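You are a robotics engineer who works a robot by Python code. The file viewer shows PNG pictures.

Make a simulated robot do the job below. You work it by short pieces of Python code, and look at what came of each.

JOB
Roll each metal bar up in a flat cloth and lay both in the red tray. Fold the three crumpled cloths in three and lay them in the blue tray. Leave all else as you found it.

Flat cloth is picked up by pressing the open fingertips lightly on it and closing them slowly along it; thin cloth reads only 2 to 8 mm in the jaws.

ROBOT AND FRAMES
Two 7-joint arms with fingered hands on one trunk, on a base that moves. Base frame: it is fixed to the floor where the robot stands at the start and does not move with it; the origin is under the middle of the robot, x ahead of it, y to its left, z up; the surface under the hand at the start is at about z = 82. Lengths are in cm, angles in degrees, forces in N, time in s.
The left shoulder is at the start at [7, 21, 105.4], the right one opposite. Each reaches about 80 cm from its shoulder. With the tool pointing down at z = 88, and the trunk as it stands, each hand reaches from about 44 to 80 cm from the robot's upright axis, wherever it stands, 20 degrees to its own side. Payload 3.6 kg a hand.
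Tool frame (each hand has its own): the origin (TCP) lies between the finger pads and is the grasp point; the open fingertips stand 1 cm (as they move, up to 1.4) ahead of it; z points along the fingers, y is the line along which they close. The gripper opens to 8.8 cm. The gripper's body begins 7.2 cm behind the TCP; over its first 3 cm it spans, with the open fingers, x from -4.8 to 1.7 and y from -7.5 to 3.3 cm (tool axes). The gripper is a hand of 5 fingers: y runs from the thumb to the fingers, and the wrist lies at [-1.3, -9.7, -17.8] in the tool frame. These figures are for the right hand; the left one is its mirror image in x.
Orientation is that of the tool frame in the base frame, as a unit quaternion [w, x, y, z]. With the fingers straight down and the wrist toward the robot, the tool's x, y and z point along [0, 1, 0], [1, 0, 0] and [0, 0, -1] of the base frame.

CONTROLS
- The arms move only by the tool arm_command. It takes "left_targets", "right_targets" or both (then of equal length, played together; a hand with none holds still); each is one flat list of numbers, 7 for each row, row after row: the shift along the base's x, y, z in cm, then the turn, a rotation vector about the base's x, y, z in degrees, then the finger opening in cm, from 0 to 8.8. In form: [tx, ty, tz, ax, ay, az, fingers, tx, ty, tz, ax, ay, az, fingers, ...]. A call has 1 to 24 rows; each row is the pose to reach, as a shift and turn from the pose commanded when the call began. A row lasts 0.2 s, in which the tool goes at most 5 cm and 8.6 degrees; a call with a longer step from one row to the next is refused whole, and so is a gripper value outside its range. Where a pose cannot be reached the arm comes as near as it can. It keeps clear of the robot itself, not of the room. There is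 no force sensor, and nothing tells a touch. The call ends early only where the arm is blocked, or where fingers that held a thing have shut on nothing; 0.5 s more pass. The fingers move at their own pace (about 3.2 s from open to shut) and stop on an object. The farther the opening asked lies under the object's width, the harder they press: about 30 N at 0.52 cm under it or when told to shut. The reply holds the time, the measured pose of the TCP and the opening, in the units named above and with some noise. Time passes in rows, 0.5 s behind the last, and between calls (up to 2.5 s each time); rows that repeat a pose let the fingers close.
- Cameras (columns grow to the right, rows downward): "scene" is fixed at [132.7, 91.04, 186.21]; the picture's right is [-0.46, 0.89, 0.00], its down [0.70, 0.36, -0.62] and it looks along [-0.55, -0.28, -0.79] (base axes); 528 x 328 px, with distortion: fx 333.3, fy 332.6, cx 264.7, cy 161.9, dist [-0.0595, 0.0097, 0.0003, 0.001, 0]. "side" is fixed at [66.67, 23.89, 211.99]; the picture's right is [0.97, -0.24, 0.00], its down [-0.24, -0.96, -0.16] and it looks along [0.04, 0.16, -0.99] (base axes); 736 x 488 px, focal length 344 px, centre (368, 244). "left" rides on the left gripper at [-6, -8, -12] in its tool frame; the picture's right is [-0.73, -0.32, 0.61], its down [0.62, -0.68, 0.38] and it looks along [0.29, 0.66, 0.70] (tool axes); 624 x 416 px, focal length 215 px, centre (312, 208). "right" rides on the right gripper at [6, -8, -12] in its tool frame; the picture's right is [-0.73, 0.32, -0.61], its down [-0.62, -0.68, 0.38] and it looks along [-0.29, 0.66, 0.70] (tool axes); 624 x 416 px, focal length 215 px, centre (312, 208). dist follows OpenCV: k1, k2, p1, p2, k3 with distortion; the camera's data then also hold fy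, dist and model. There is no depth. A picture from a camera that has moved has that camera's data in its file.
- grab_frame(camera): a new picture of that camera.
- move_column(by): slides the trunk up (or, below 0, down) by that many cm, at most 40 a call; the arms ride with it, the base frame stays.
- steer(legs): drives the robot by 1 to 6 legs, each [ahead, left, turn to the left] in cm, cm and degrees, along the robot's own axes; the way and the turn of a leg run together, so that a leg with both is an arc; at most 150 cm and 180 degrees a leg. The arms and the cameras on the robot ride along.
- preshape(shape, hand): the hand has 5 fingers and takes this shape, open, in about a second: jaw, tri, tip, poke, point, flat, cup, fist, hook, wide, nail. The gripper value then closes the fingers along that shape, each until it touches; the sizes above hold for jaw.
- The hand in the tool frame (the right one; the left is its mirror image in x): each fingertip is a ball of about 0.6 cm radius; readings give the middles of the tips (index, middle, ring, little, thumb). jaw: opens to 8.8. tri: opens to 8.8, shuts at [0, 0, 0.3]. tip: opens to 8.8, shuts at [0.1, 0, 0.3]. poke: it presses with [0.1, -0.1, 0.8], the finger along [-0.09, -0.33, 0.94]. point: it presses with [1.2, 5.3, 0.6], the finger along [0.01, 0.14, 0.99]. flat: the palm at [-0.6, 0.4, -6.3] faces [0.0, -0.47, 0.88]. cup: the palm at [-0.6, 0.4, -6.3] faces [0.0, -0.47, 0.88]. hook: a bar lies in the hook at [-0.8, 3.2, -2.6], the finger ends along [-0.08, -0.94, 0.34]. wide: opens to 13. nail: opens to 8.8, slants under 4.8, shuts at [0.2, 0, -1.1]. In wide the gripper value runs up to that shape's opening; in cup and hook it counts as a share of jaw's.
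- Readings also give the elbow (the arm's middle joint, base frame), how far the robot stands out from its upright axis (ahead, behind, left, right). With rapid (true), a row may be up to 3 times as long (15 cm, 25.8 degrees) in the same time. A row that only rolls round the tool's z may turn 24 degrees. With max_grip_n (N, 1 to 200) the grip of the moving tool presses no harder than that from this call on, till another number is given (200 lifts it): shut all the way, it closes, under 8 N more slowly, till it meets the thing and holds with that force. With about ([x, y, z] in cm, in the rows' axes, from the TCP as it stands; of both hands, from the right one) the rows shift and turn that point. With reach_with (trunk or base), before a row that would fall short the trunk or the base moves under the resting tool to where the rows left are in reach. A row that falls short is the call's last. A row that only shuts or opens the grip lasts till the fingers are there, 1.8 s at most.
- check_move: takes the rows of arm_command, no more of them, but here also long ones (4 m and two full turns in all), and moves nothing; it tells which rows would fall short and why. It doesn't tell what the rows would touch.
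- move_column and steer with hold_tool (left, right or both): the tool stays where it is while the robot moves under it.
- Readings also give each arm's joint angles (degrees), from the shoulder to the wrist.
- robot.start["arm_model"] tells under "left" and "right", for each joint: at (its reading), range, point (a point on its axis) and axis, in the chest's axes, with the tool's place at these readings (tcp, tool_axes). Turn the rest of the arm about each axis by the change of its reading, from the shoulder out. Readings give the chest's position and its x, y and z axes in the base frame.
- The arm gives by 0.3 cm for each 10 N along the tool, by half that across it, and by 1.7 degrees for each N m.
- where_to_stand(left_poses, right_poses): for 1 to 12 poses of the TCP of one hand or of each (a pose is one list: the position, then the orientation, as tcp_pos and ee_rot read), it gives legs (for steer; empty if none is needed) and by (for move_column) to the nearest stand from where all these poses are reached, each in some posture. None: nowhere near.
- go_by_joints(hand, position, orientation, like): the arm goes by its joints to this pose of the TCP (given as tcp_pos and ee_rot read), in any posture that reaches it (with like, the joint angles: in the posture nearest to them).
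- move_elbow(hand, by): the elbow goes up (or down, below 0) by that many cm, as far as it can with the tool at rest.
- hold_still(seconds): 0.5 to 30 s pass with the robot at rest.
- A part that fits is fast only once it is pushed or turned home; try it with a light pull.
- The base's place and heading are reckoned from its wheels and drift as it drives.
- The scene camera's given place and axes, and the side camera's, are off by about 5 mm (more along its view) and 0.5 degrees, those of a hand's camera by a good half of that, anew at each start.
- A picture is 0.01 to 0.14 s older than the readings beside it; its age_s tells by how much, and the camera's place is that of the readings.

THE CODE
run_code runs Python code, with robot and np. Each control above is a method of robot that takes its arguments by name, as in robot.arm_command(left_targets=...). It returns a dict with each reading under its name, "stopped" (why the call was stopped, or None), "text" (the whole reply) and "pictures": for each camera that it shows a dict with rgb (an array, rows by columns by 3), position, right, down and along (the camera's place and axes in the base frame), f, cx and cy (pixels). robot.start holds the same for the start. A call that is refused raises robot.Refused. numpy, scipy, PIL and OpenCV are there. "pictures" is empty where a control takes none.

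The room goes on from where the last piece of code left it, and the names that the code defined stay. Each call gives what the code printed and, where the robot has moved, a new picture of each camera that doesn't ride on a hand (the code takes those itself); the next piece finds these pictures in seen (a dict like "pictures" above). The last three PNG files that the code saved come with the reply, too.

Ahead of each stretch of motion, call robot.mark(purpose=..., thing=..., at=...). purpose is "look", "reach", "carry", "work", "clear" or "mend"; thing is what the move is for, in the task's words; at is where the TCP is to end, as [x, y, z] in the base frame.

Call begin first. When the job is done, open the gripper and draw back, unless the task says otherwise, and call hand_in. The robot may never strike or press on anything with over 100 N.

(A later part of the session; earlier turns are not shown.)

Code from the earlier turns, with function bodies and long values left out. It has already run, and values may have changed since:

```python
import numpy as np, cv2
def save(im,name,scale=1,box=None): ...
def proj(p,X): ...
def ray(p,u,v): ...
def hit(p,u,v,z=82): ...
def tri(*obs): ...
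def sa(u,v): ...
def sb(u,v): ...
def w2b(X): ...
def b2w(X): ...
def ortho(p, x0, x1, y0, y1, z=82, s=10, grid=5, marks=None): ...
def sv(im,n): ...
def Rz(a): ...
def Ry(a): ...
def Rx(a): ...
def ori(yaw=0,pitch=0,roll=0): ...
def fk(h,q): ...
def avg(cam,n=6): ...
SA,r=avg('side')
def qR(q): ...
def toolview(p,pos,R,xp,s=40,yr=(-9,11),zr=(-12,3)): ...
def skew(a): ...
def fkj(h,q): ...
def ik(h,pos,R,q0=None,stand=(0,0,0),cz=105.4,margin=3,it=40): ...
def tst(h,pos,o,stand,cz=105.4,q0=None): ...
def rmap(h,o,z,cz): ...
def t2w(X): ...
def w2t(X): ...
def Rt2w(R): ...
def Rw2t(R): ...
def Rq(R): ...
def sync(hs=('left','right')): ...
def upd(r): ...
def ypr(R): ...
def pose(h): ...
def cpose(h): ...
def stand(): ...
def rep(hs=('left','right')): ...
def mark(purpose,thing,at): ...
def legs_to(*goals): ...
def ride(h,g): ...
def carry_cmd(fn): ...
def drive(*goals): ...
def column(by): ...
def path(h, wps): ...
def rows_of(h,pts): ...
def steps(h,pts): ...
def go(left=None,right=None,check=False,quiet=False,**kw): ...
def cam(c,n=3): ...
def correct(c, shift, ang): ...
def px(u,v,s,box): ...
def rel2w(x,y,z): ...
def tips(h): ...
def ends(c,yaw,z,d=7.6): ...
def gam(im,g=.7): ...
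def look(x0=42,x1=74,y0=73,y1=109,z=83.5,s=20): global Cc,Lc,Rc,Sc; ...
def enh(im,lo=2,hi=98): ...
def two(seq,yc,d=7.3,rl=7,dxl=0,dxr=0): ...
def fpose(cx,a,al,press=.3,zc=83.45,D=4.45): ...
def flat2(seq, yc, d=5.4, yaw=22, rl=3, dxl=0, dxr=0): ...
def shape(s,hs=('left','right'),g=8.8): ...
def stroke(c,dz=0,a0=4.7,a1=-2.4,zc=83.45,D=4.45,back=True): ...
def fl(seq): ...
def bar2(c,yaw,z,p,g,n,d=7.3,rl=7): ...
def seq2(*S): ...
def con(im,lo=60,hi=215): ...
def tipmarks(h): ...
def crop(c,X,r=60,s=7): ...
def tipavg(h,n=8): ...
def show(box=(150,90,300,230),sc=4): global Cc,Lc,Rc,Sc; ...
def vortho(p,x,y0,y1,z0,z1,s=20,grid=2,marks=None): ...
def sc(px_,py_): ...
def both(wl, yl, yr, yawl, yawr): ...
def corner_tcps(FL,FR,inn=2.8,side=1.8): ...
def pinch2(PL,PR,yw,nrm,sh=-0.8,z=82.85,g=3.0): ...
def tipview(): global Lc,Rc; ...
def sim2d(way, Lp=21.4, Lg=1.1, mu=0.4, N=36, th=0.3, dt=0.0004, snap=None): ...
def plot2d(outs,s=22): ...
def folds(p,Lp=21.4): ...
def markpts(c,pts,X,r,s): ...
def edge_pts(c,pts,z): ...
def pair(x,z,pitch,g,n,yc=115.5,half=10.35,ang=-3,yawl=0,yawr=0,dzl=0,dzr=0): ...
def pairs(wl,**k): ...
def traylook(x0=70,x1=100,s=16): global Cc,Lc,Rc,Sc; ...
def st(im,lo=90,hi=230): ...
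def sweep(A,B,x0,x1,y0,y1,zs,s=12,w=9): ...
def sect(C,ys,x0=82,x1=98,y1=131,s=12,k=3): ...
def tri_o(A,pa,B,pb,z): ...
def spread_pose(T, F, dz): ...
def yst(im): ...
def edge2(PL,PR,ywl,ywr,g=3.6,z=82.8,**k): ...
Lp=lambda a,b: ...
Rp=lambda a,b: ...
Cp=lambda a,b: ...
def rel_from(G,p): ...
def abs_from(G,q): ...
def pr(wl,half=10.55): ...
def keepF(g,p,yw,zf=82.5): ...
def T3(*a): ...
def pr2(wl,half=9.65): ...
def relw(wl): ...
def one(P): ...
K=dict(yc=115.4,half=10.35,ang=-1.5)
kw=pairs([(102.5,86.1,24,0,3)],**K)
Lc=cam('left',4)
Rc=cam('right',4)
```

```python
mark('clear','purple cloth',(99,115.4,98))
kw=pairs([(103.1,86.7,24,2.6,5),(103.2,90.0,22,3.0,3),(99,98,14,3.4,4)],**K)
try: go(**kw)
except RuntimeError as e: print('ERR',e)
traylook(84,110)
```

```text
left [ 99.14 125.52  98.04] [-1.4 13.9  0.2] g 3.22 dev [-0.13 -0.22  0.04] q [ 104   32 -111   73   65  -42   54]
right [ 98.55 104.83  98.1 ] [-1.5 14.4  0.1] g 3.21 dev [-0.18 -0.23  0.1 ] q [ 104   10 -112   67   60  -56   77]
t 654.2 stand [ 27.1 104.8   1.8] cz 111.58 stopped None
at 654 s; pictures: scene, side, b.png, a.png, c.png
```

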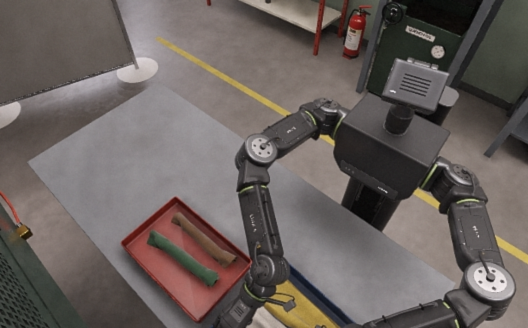

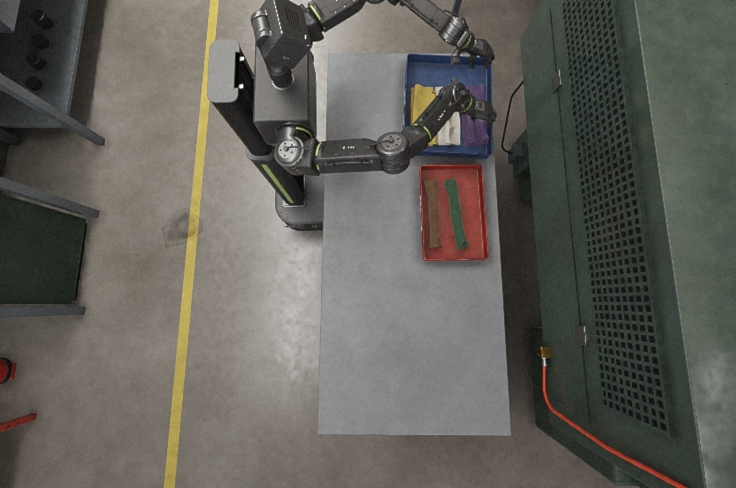

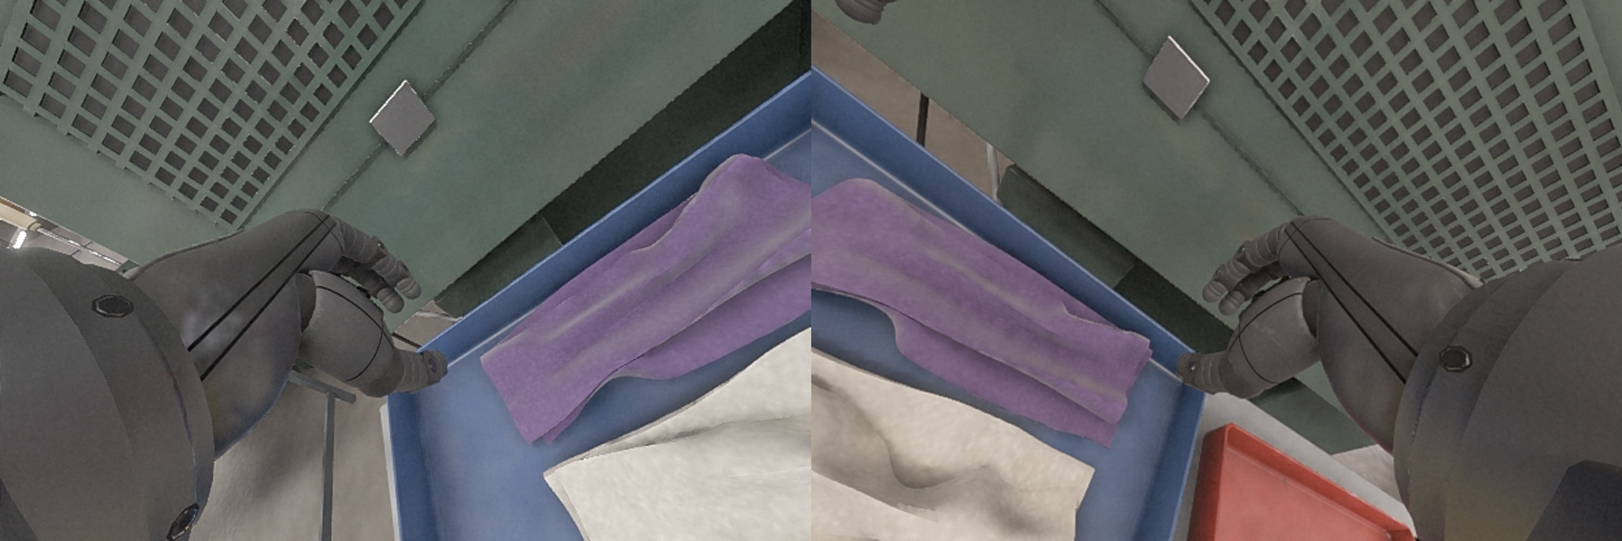

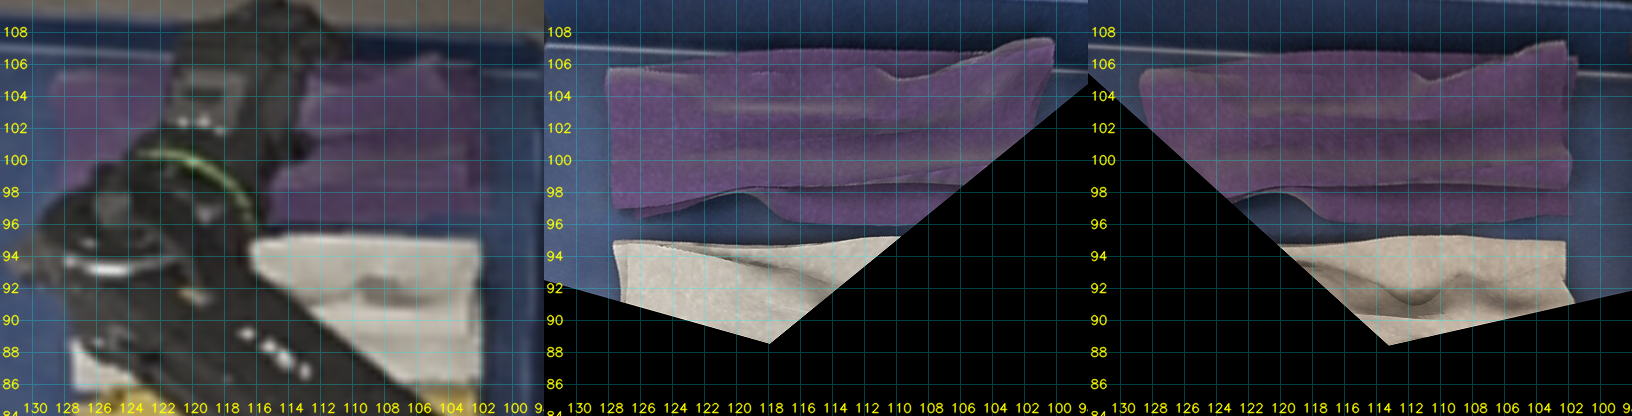

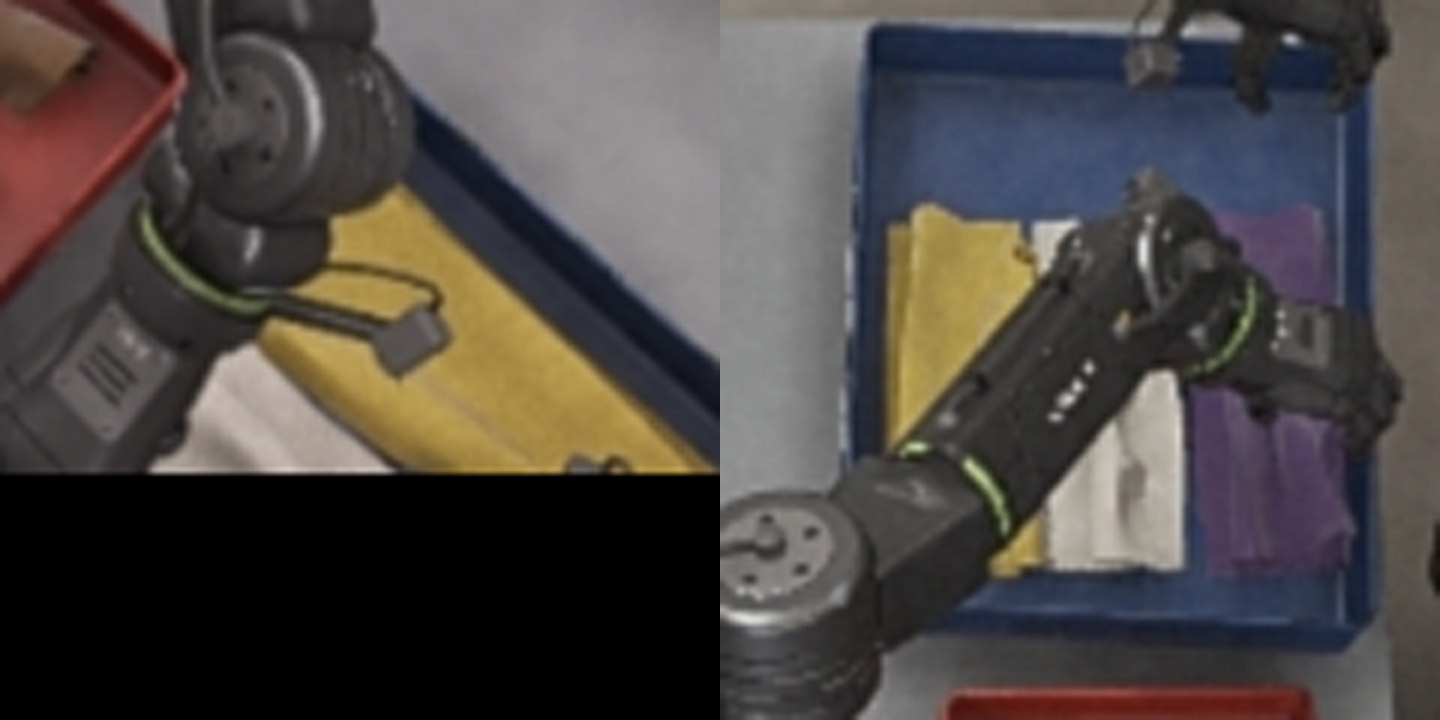

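```python
mark('clear','purple cloth',(83,115,100))
kw=pairs([(84,99,2,5.0,7)],yc=114.5,half=10.35,ang=0)
try: go(**kw)
except RuntimeError as e: print('ERR',e)
Lc=cam('left',10);Rc=cam('right',10);Sc=cam('side',8)
import cv2
sv(np.hstack([cv2.resize(gam(Lc['rgb'])[40:400,280:624],None,fx=2.3,fy=2.3,interpolation=cv2.INTER_CUBIC),cv2.resize(gam(Rc['rgb'])[40:400,0:344],None,fx=2.3,fy=2.3,interpolation=cv2.INTER_CUBIC)]),'b.png')
sv(np.hstack([gam(ortho(c,72,109,98,132,83.3,22,2),0.8) for c in (Lc,Rc)]),'a.png')
```

```text
left [ 83.91 124.6   99.06] [-0.   2.3  0.1] g 4.93 dev [-0.09 -0.25  0.06] q [ 116   47 -114  108   69  -61   66]
right [ 83.82 103.88  99.09] [0.1 2.2 0.3] g 4.91 dev [-0.18 -0.27  0.09] q [ 113   23 -109  101   69  -70   86]
t 656.3 stand [ 27.1 104.8   1.8] cz 111.55 stopped None
at 656 s; pictures: scene, side, b.png, a.png
```

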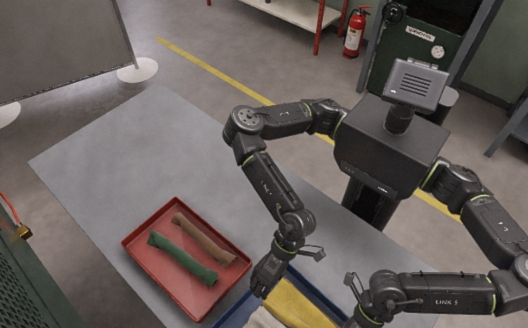

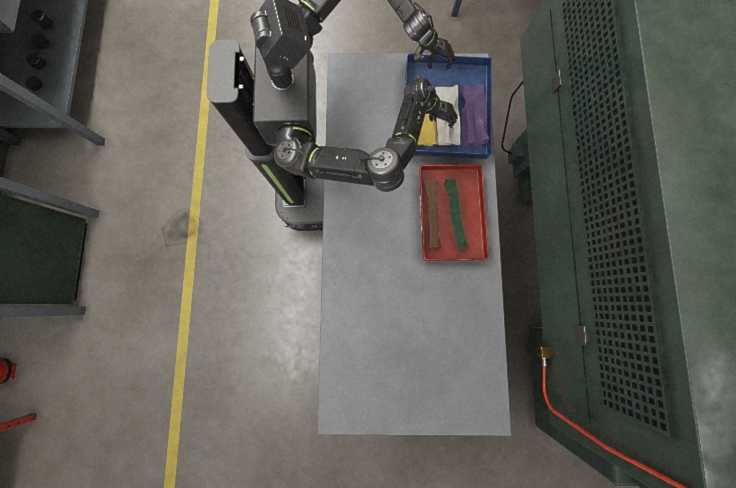

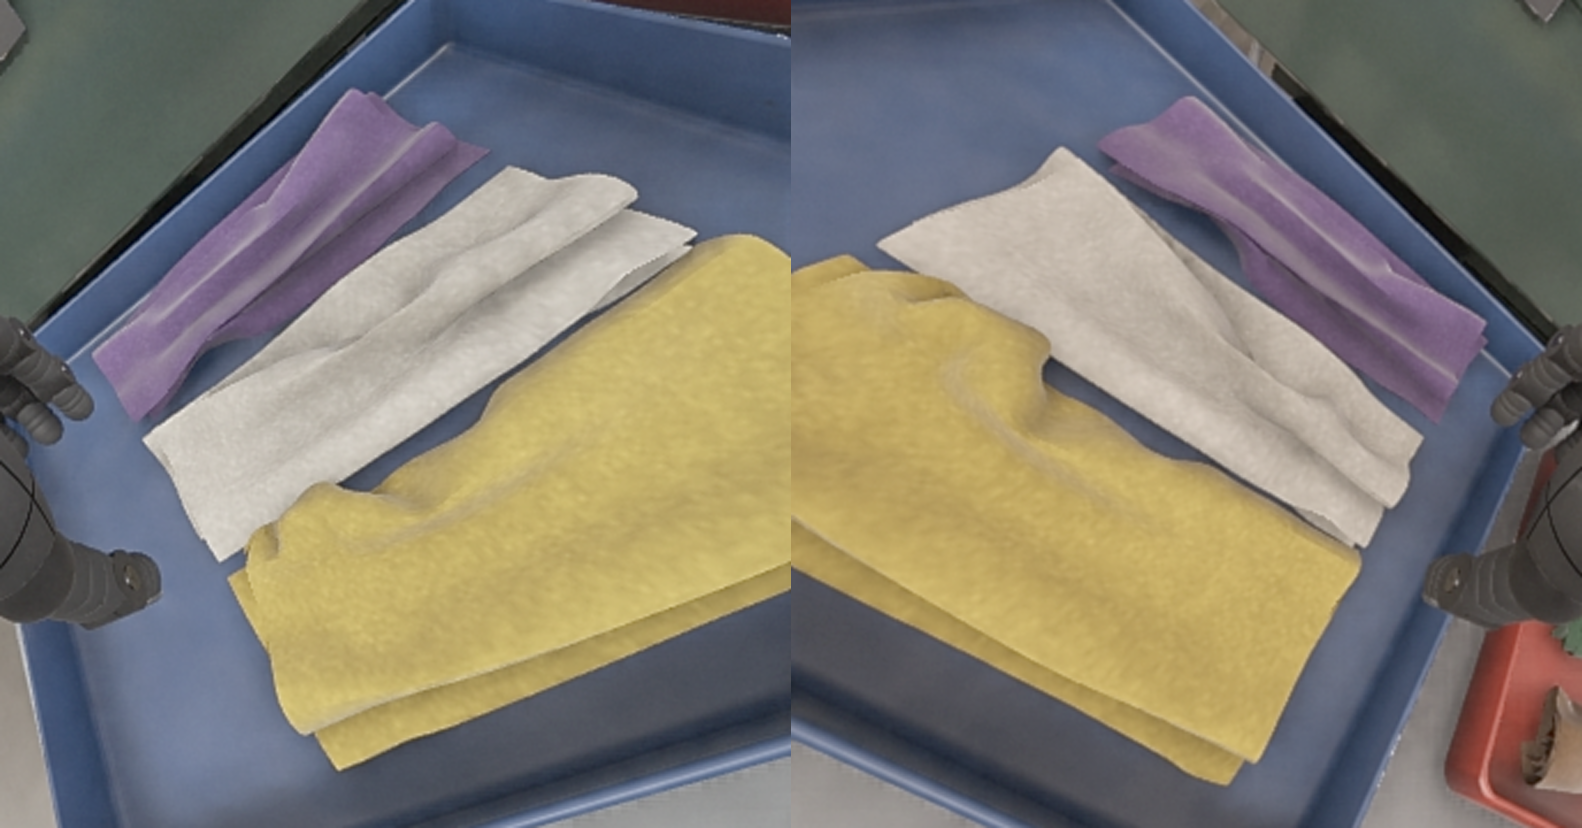

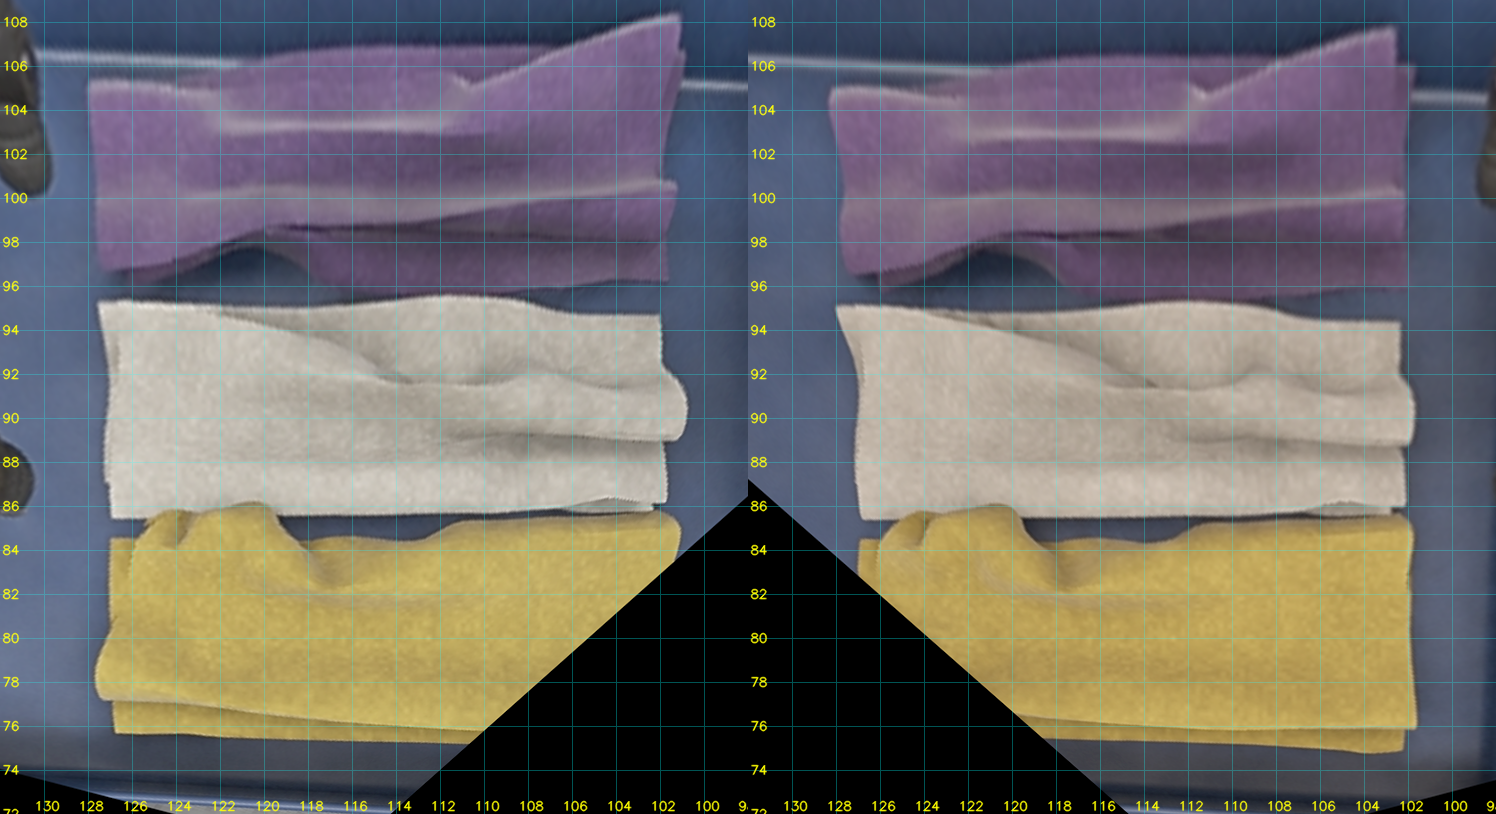

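```python
def p2(name,pa,pb): print(name,tri_o(Lc,pa,Rc,pb,83.3))
def u(px,py,off=0): return (109-py/22,132-(px-off)/22)
p2('white R fold corner',u(660,316),u(1398,322,748))
p2('white pleat near',u(678,440),u(1408,446,748))
p2('white pleat far',u(664,368),u(1399,378,748))
p2('white near R',u(666,502),u(1405,506,748))
p2('white far L',u(99,302),u(837,306,748))
p2('purple top R',u(680,14),u(1395,28,748))
p2('purple fold1 R',u(684,52),u(1414,66,748))
p2('purple fold2 R',u(676,182),u(1402,190,748))
p2('purple bottom R',u(668,280),u(1404,288,748))
p2('purple top L',u(89,82),u(831,90,748))
p2('purple arch',u(255,247),u(1000,250,748))
p2('yellow bump',u(258,502),u(1003,504,748))
p2('yellow top R',u(680,530),u(1412,528,748))
sv(np.hstack([st(crop(Rc,(91,104,84),36,11),120,215),st(crop(Lc,(91,104,84),36,11),120,215)]),'a.png')
sv(gam(crop(Sc,(90,115,83),40,11),0.9),'b.png')
```

```text
white R fold corner (array([ 93.7, 102.8,  84.5]), [0.11, 0.11])
white pleat near (array([ 87.8, 102.6,  85.5]), [0.12, 0.12])
white pleat far (array([ 91.1, 102.8,  84.8]), [0.19, 0.19])
white near R (array([ 85.7, 102.4,  84.4]), [0.08, 0.08])
white far L (array([ 94.1, 127. ,  84.8]), [0.07, 0.07])
purple top R (array([103.7, 103.5,  87. ]), [0.18, 0.18])
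purple fold1 R (array([104.1, 102.3,  85.3]), [0.2, 0.2])
purple fold2 R (array([ 98.2, 103. ,  85.9]), [0.12, 0.12])
purple bottom R (array([ 95. , 102.5,  84.7]), [0.14, 0.14])
purple top L (array([103.9, 127.5,  84.4]), [0.12, 0.12])
purple arch (array([ 97.3, 120.4,  83.8]), [0.05, 0.05])
yellow bump (array([ 86. , 120.2,  83.7]), [0.04, 0.04])
yellow top R (array([ 84.2, 102.4,  85.4]), [0.04, 0.04])
at 656 s; pictures: a.png, b.png
```

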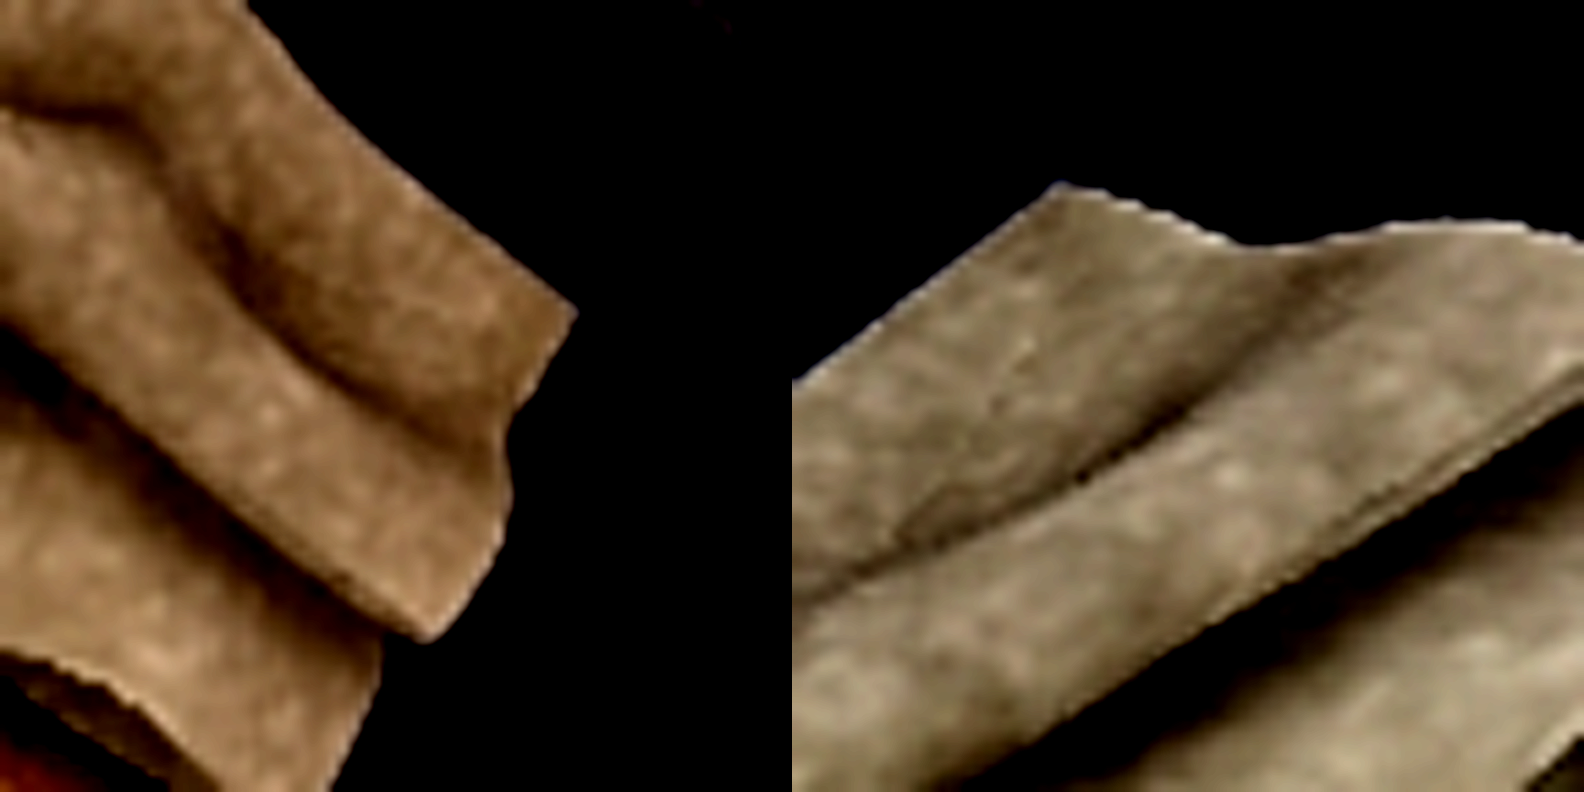

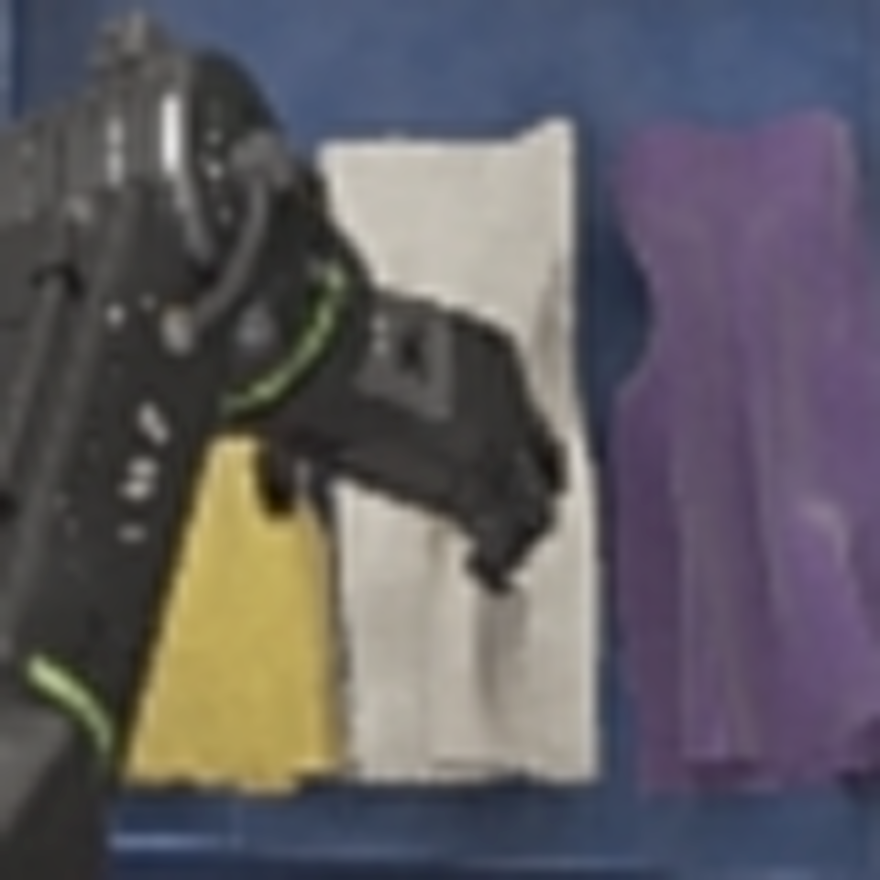

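```python
mark('clear','blue tray',(72,106,104))
kw=dict(left=[((72,124,104),(-4,2),8.5,8)],right=[((72,90,104),(6,2),8.5,8)])
r=go(check=True,**kw);print(r['text'][:100])
if 'every row is in reach' in r['text']:
    try: go(**kw)
    except RuntimeError as e: print('ERR',e)
Lc=cam('left',8);Rc=cam('right',8);Sc=cam('side',10);Cc=cam('scene',10)
sv(np.hstack([gam(Lc['rgb']),gam(Rc['rgb'])]),'b.png')
sv(np.hstack([gam(ortho(Sc,66,112,50,144,83,14,5),0.75)]),'a.png')
sv(np.hstack([gam(crop(Cc,(90,74,83),75,5),0.75),gam(crop(Rc,(88,74,83),75,5),0.75)]),'c.png')
```

```text
left rows 8 max step 1.6 cm 0.5 deg
right rows 8 max step 2.4 cm 0.8 deg
every row is in reach
left fingertips at the last pose, as now bent (base frame): [[103.2, 102.7, 103.8], [103.8, 104.1, 103.9], [104.2, 105.5, 104.2], [104.7, 106.6, 105.2], [97.6, 105.0, 103.6]]
right fingertips at the last pose, as now bent (base frame): [[95.5, 71.2, 103.8], [95.4, 69.8, 103.9], [95.2, 68.3, 104.2], [95.2, 67.1, 105.2], [89.4, 71.5, 103.6]]
every row is in reach
left fingertips at the last pose, as now bent (base frame): [[103.2, 102.7, 10
left [ 71.96 123.69 104.11] [-3.9  2.3  0. ] g 8.24 dev [-0.04 -0.31  0.11] q [ 126   59 -108  132   75  -72   70]
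right [ 71.78  89.75 104.07] [ 5.7  2.3 -0.2] g 8.25 dev [-0.22 -0.25  0.07] q [ 131   58 -113  135   76  -72   76]
t 658.4 stand [ 27.1 104.8   1.8] cz 111.69 stopped None
at 658 s; pictures: scene, side, b.png, a.png, c.png
```

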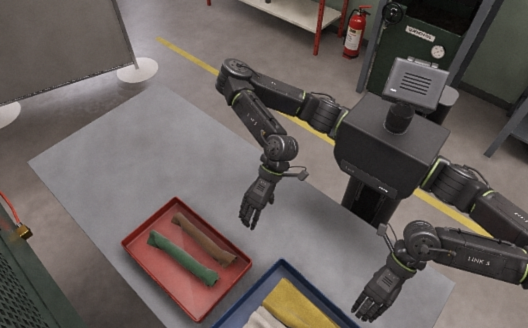

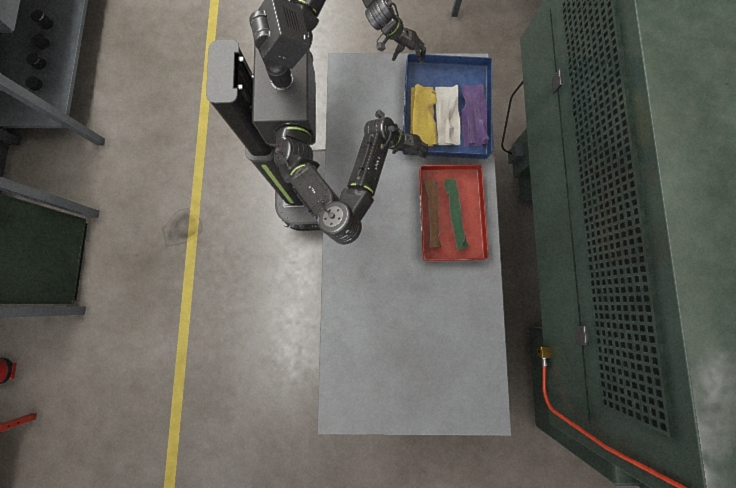

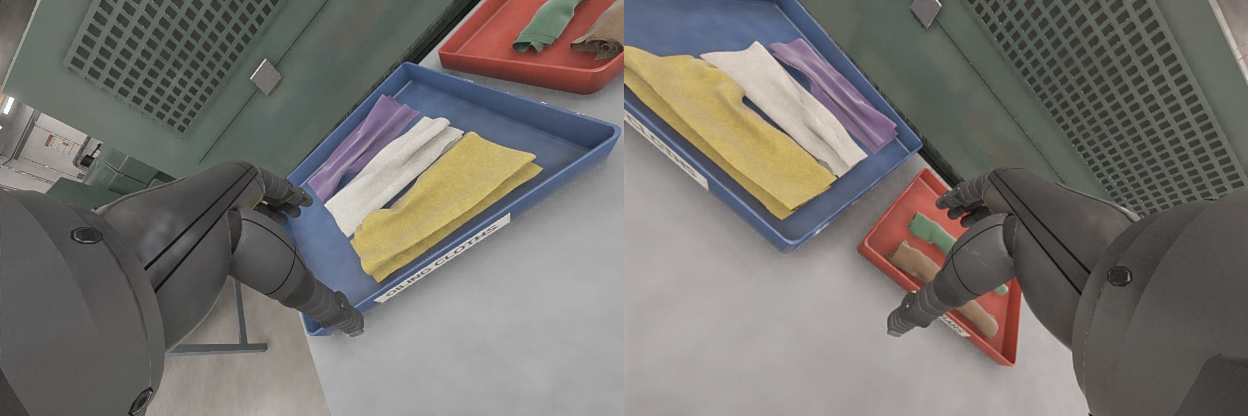

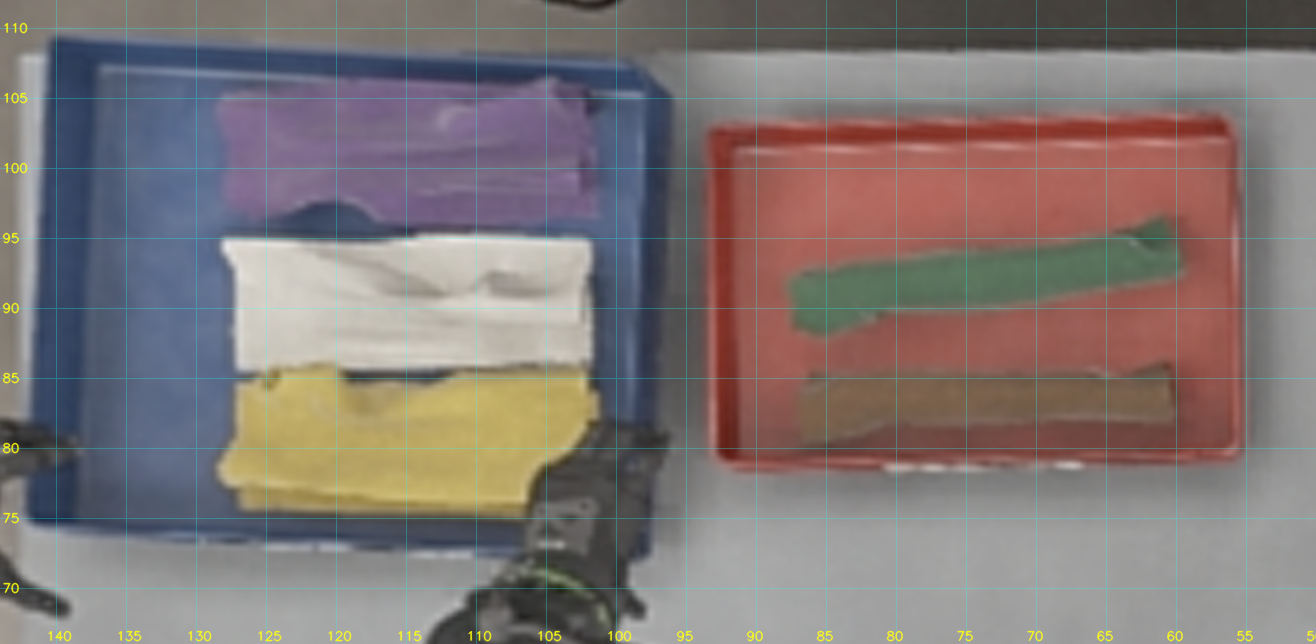

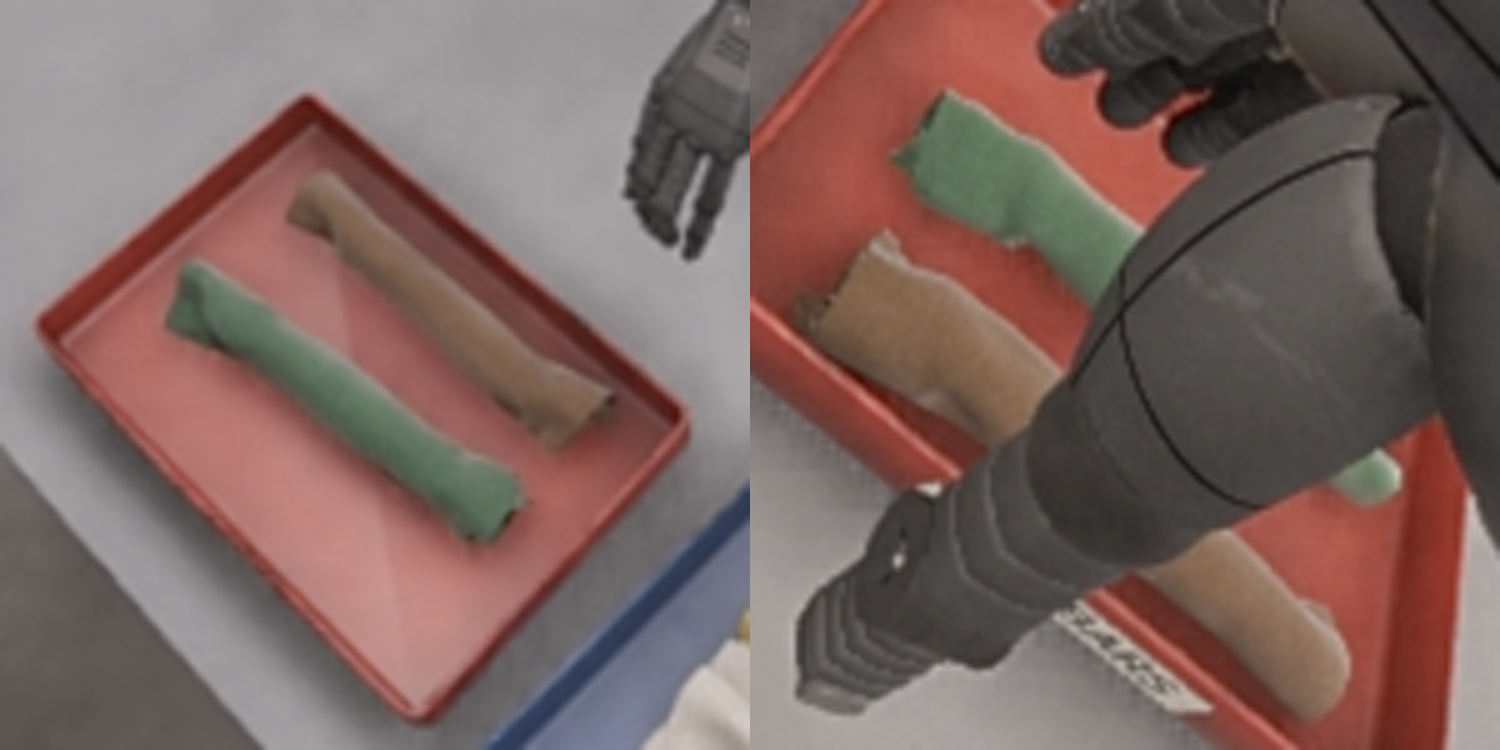

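```python
a=gam(ortho(SA,38,112,-10,146,83,9,10),0.8);b=gam(ortho(Sc,38,112,-10,146,83,9,10),0.8)
sv(np.vstack([a,b]),'a.png')
```

```text
at 658 s; pictures: a.png
```

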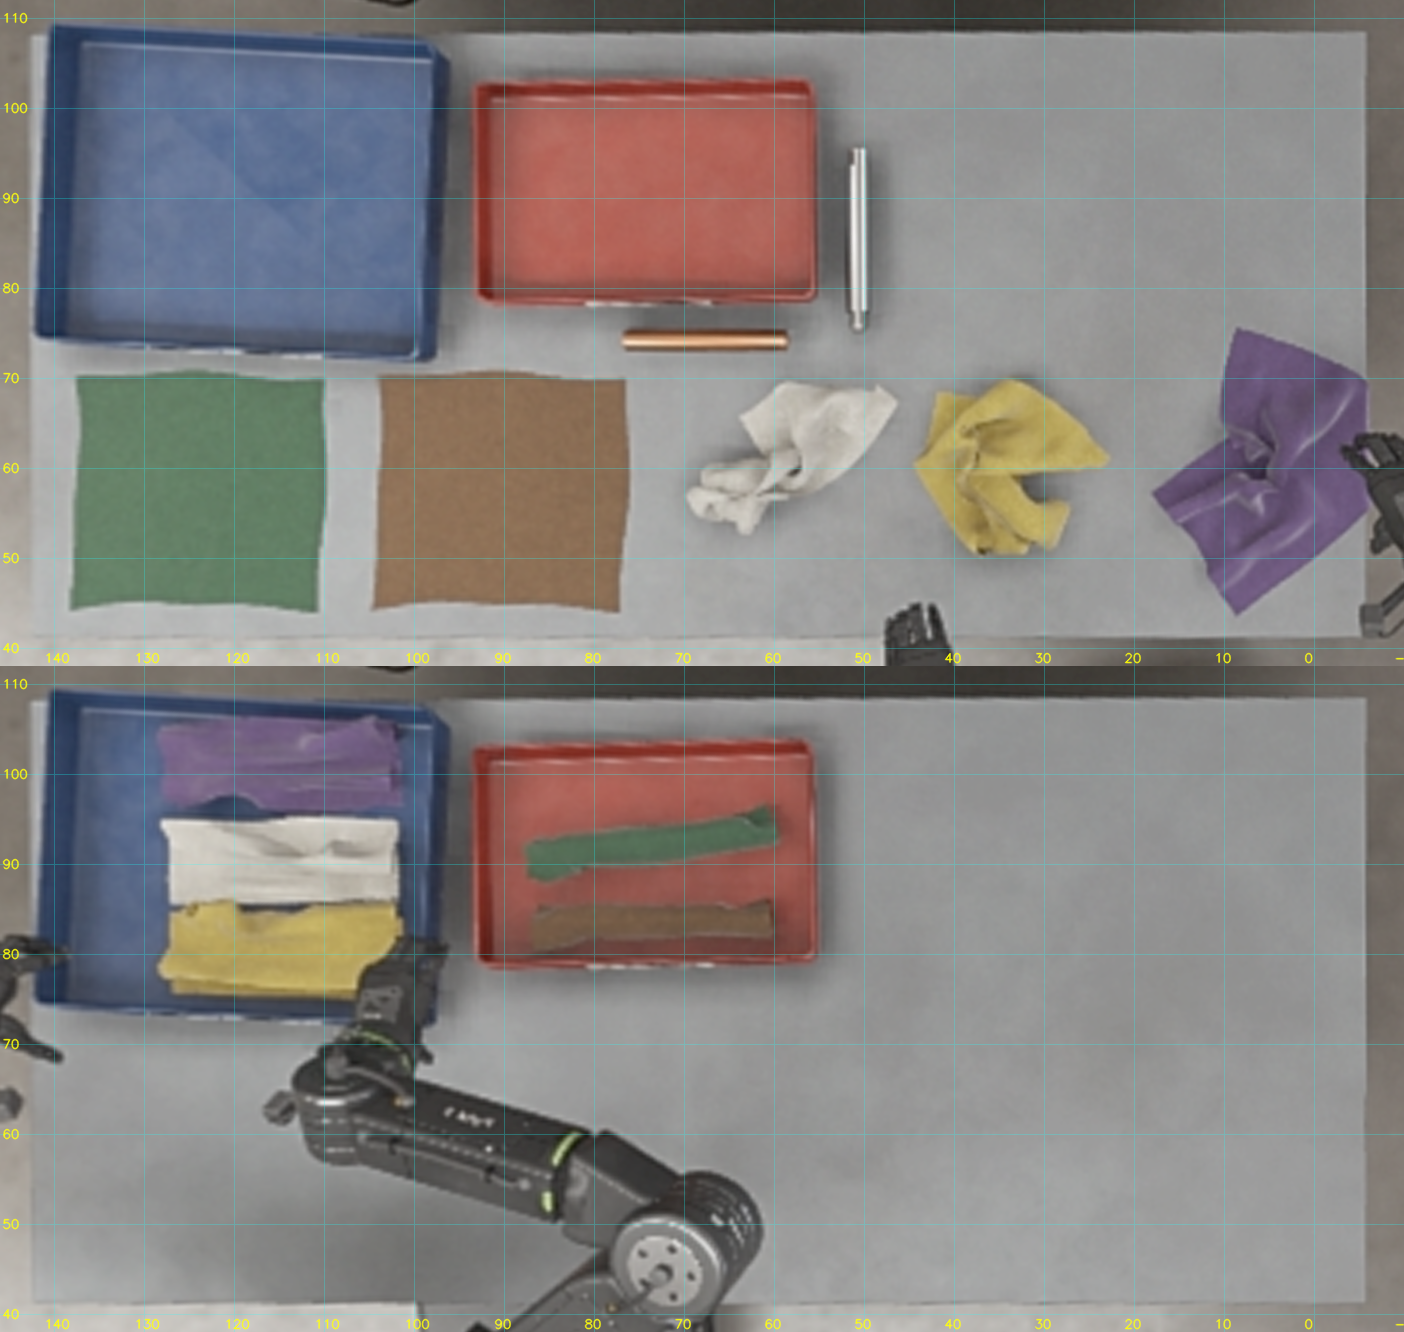

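Request:
hand_in()

```text
Handed in.
```

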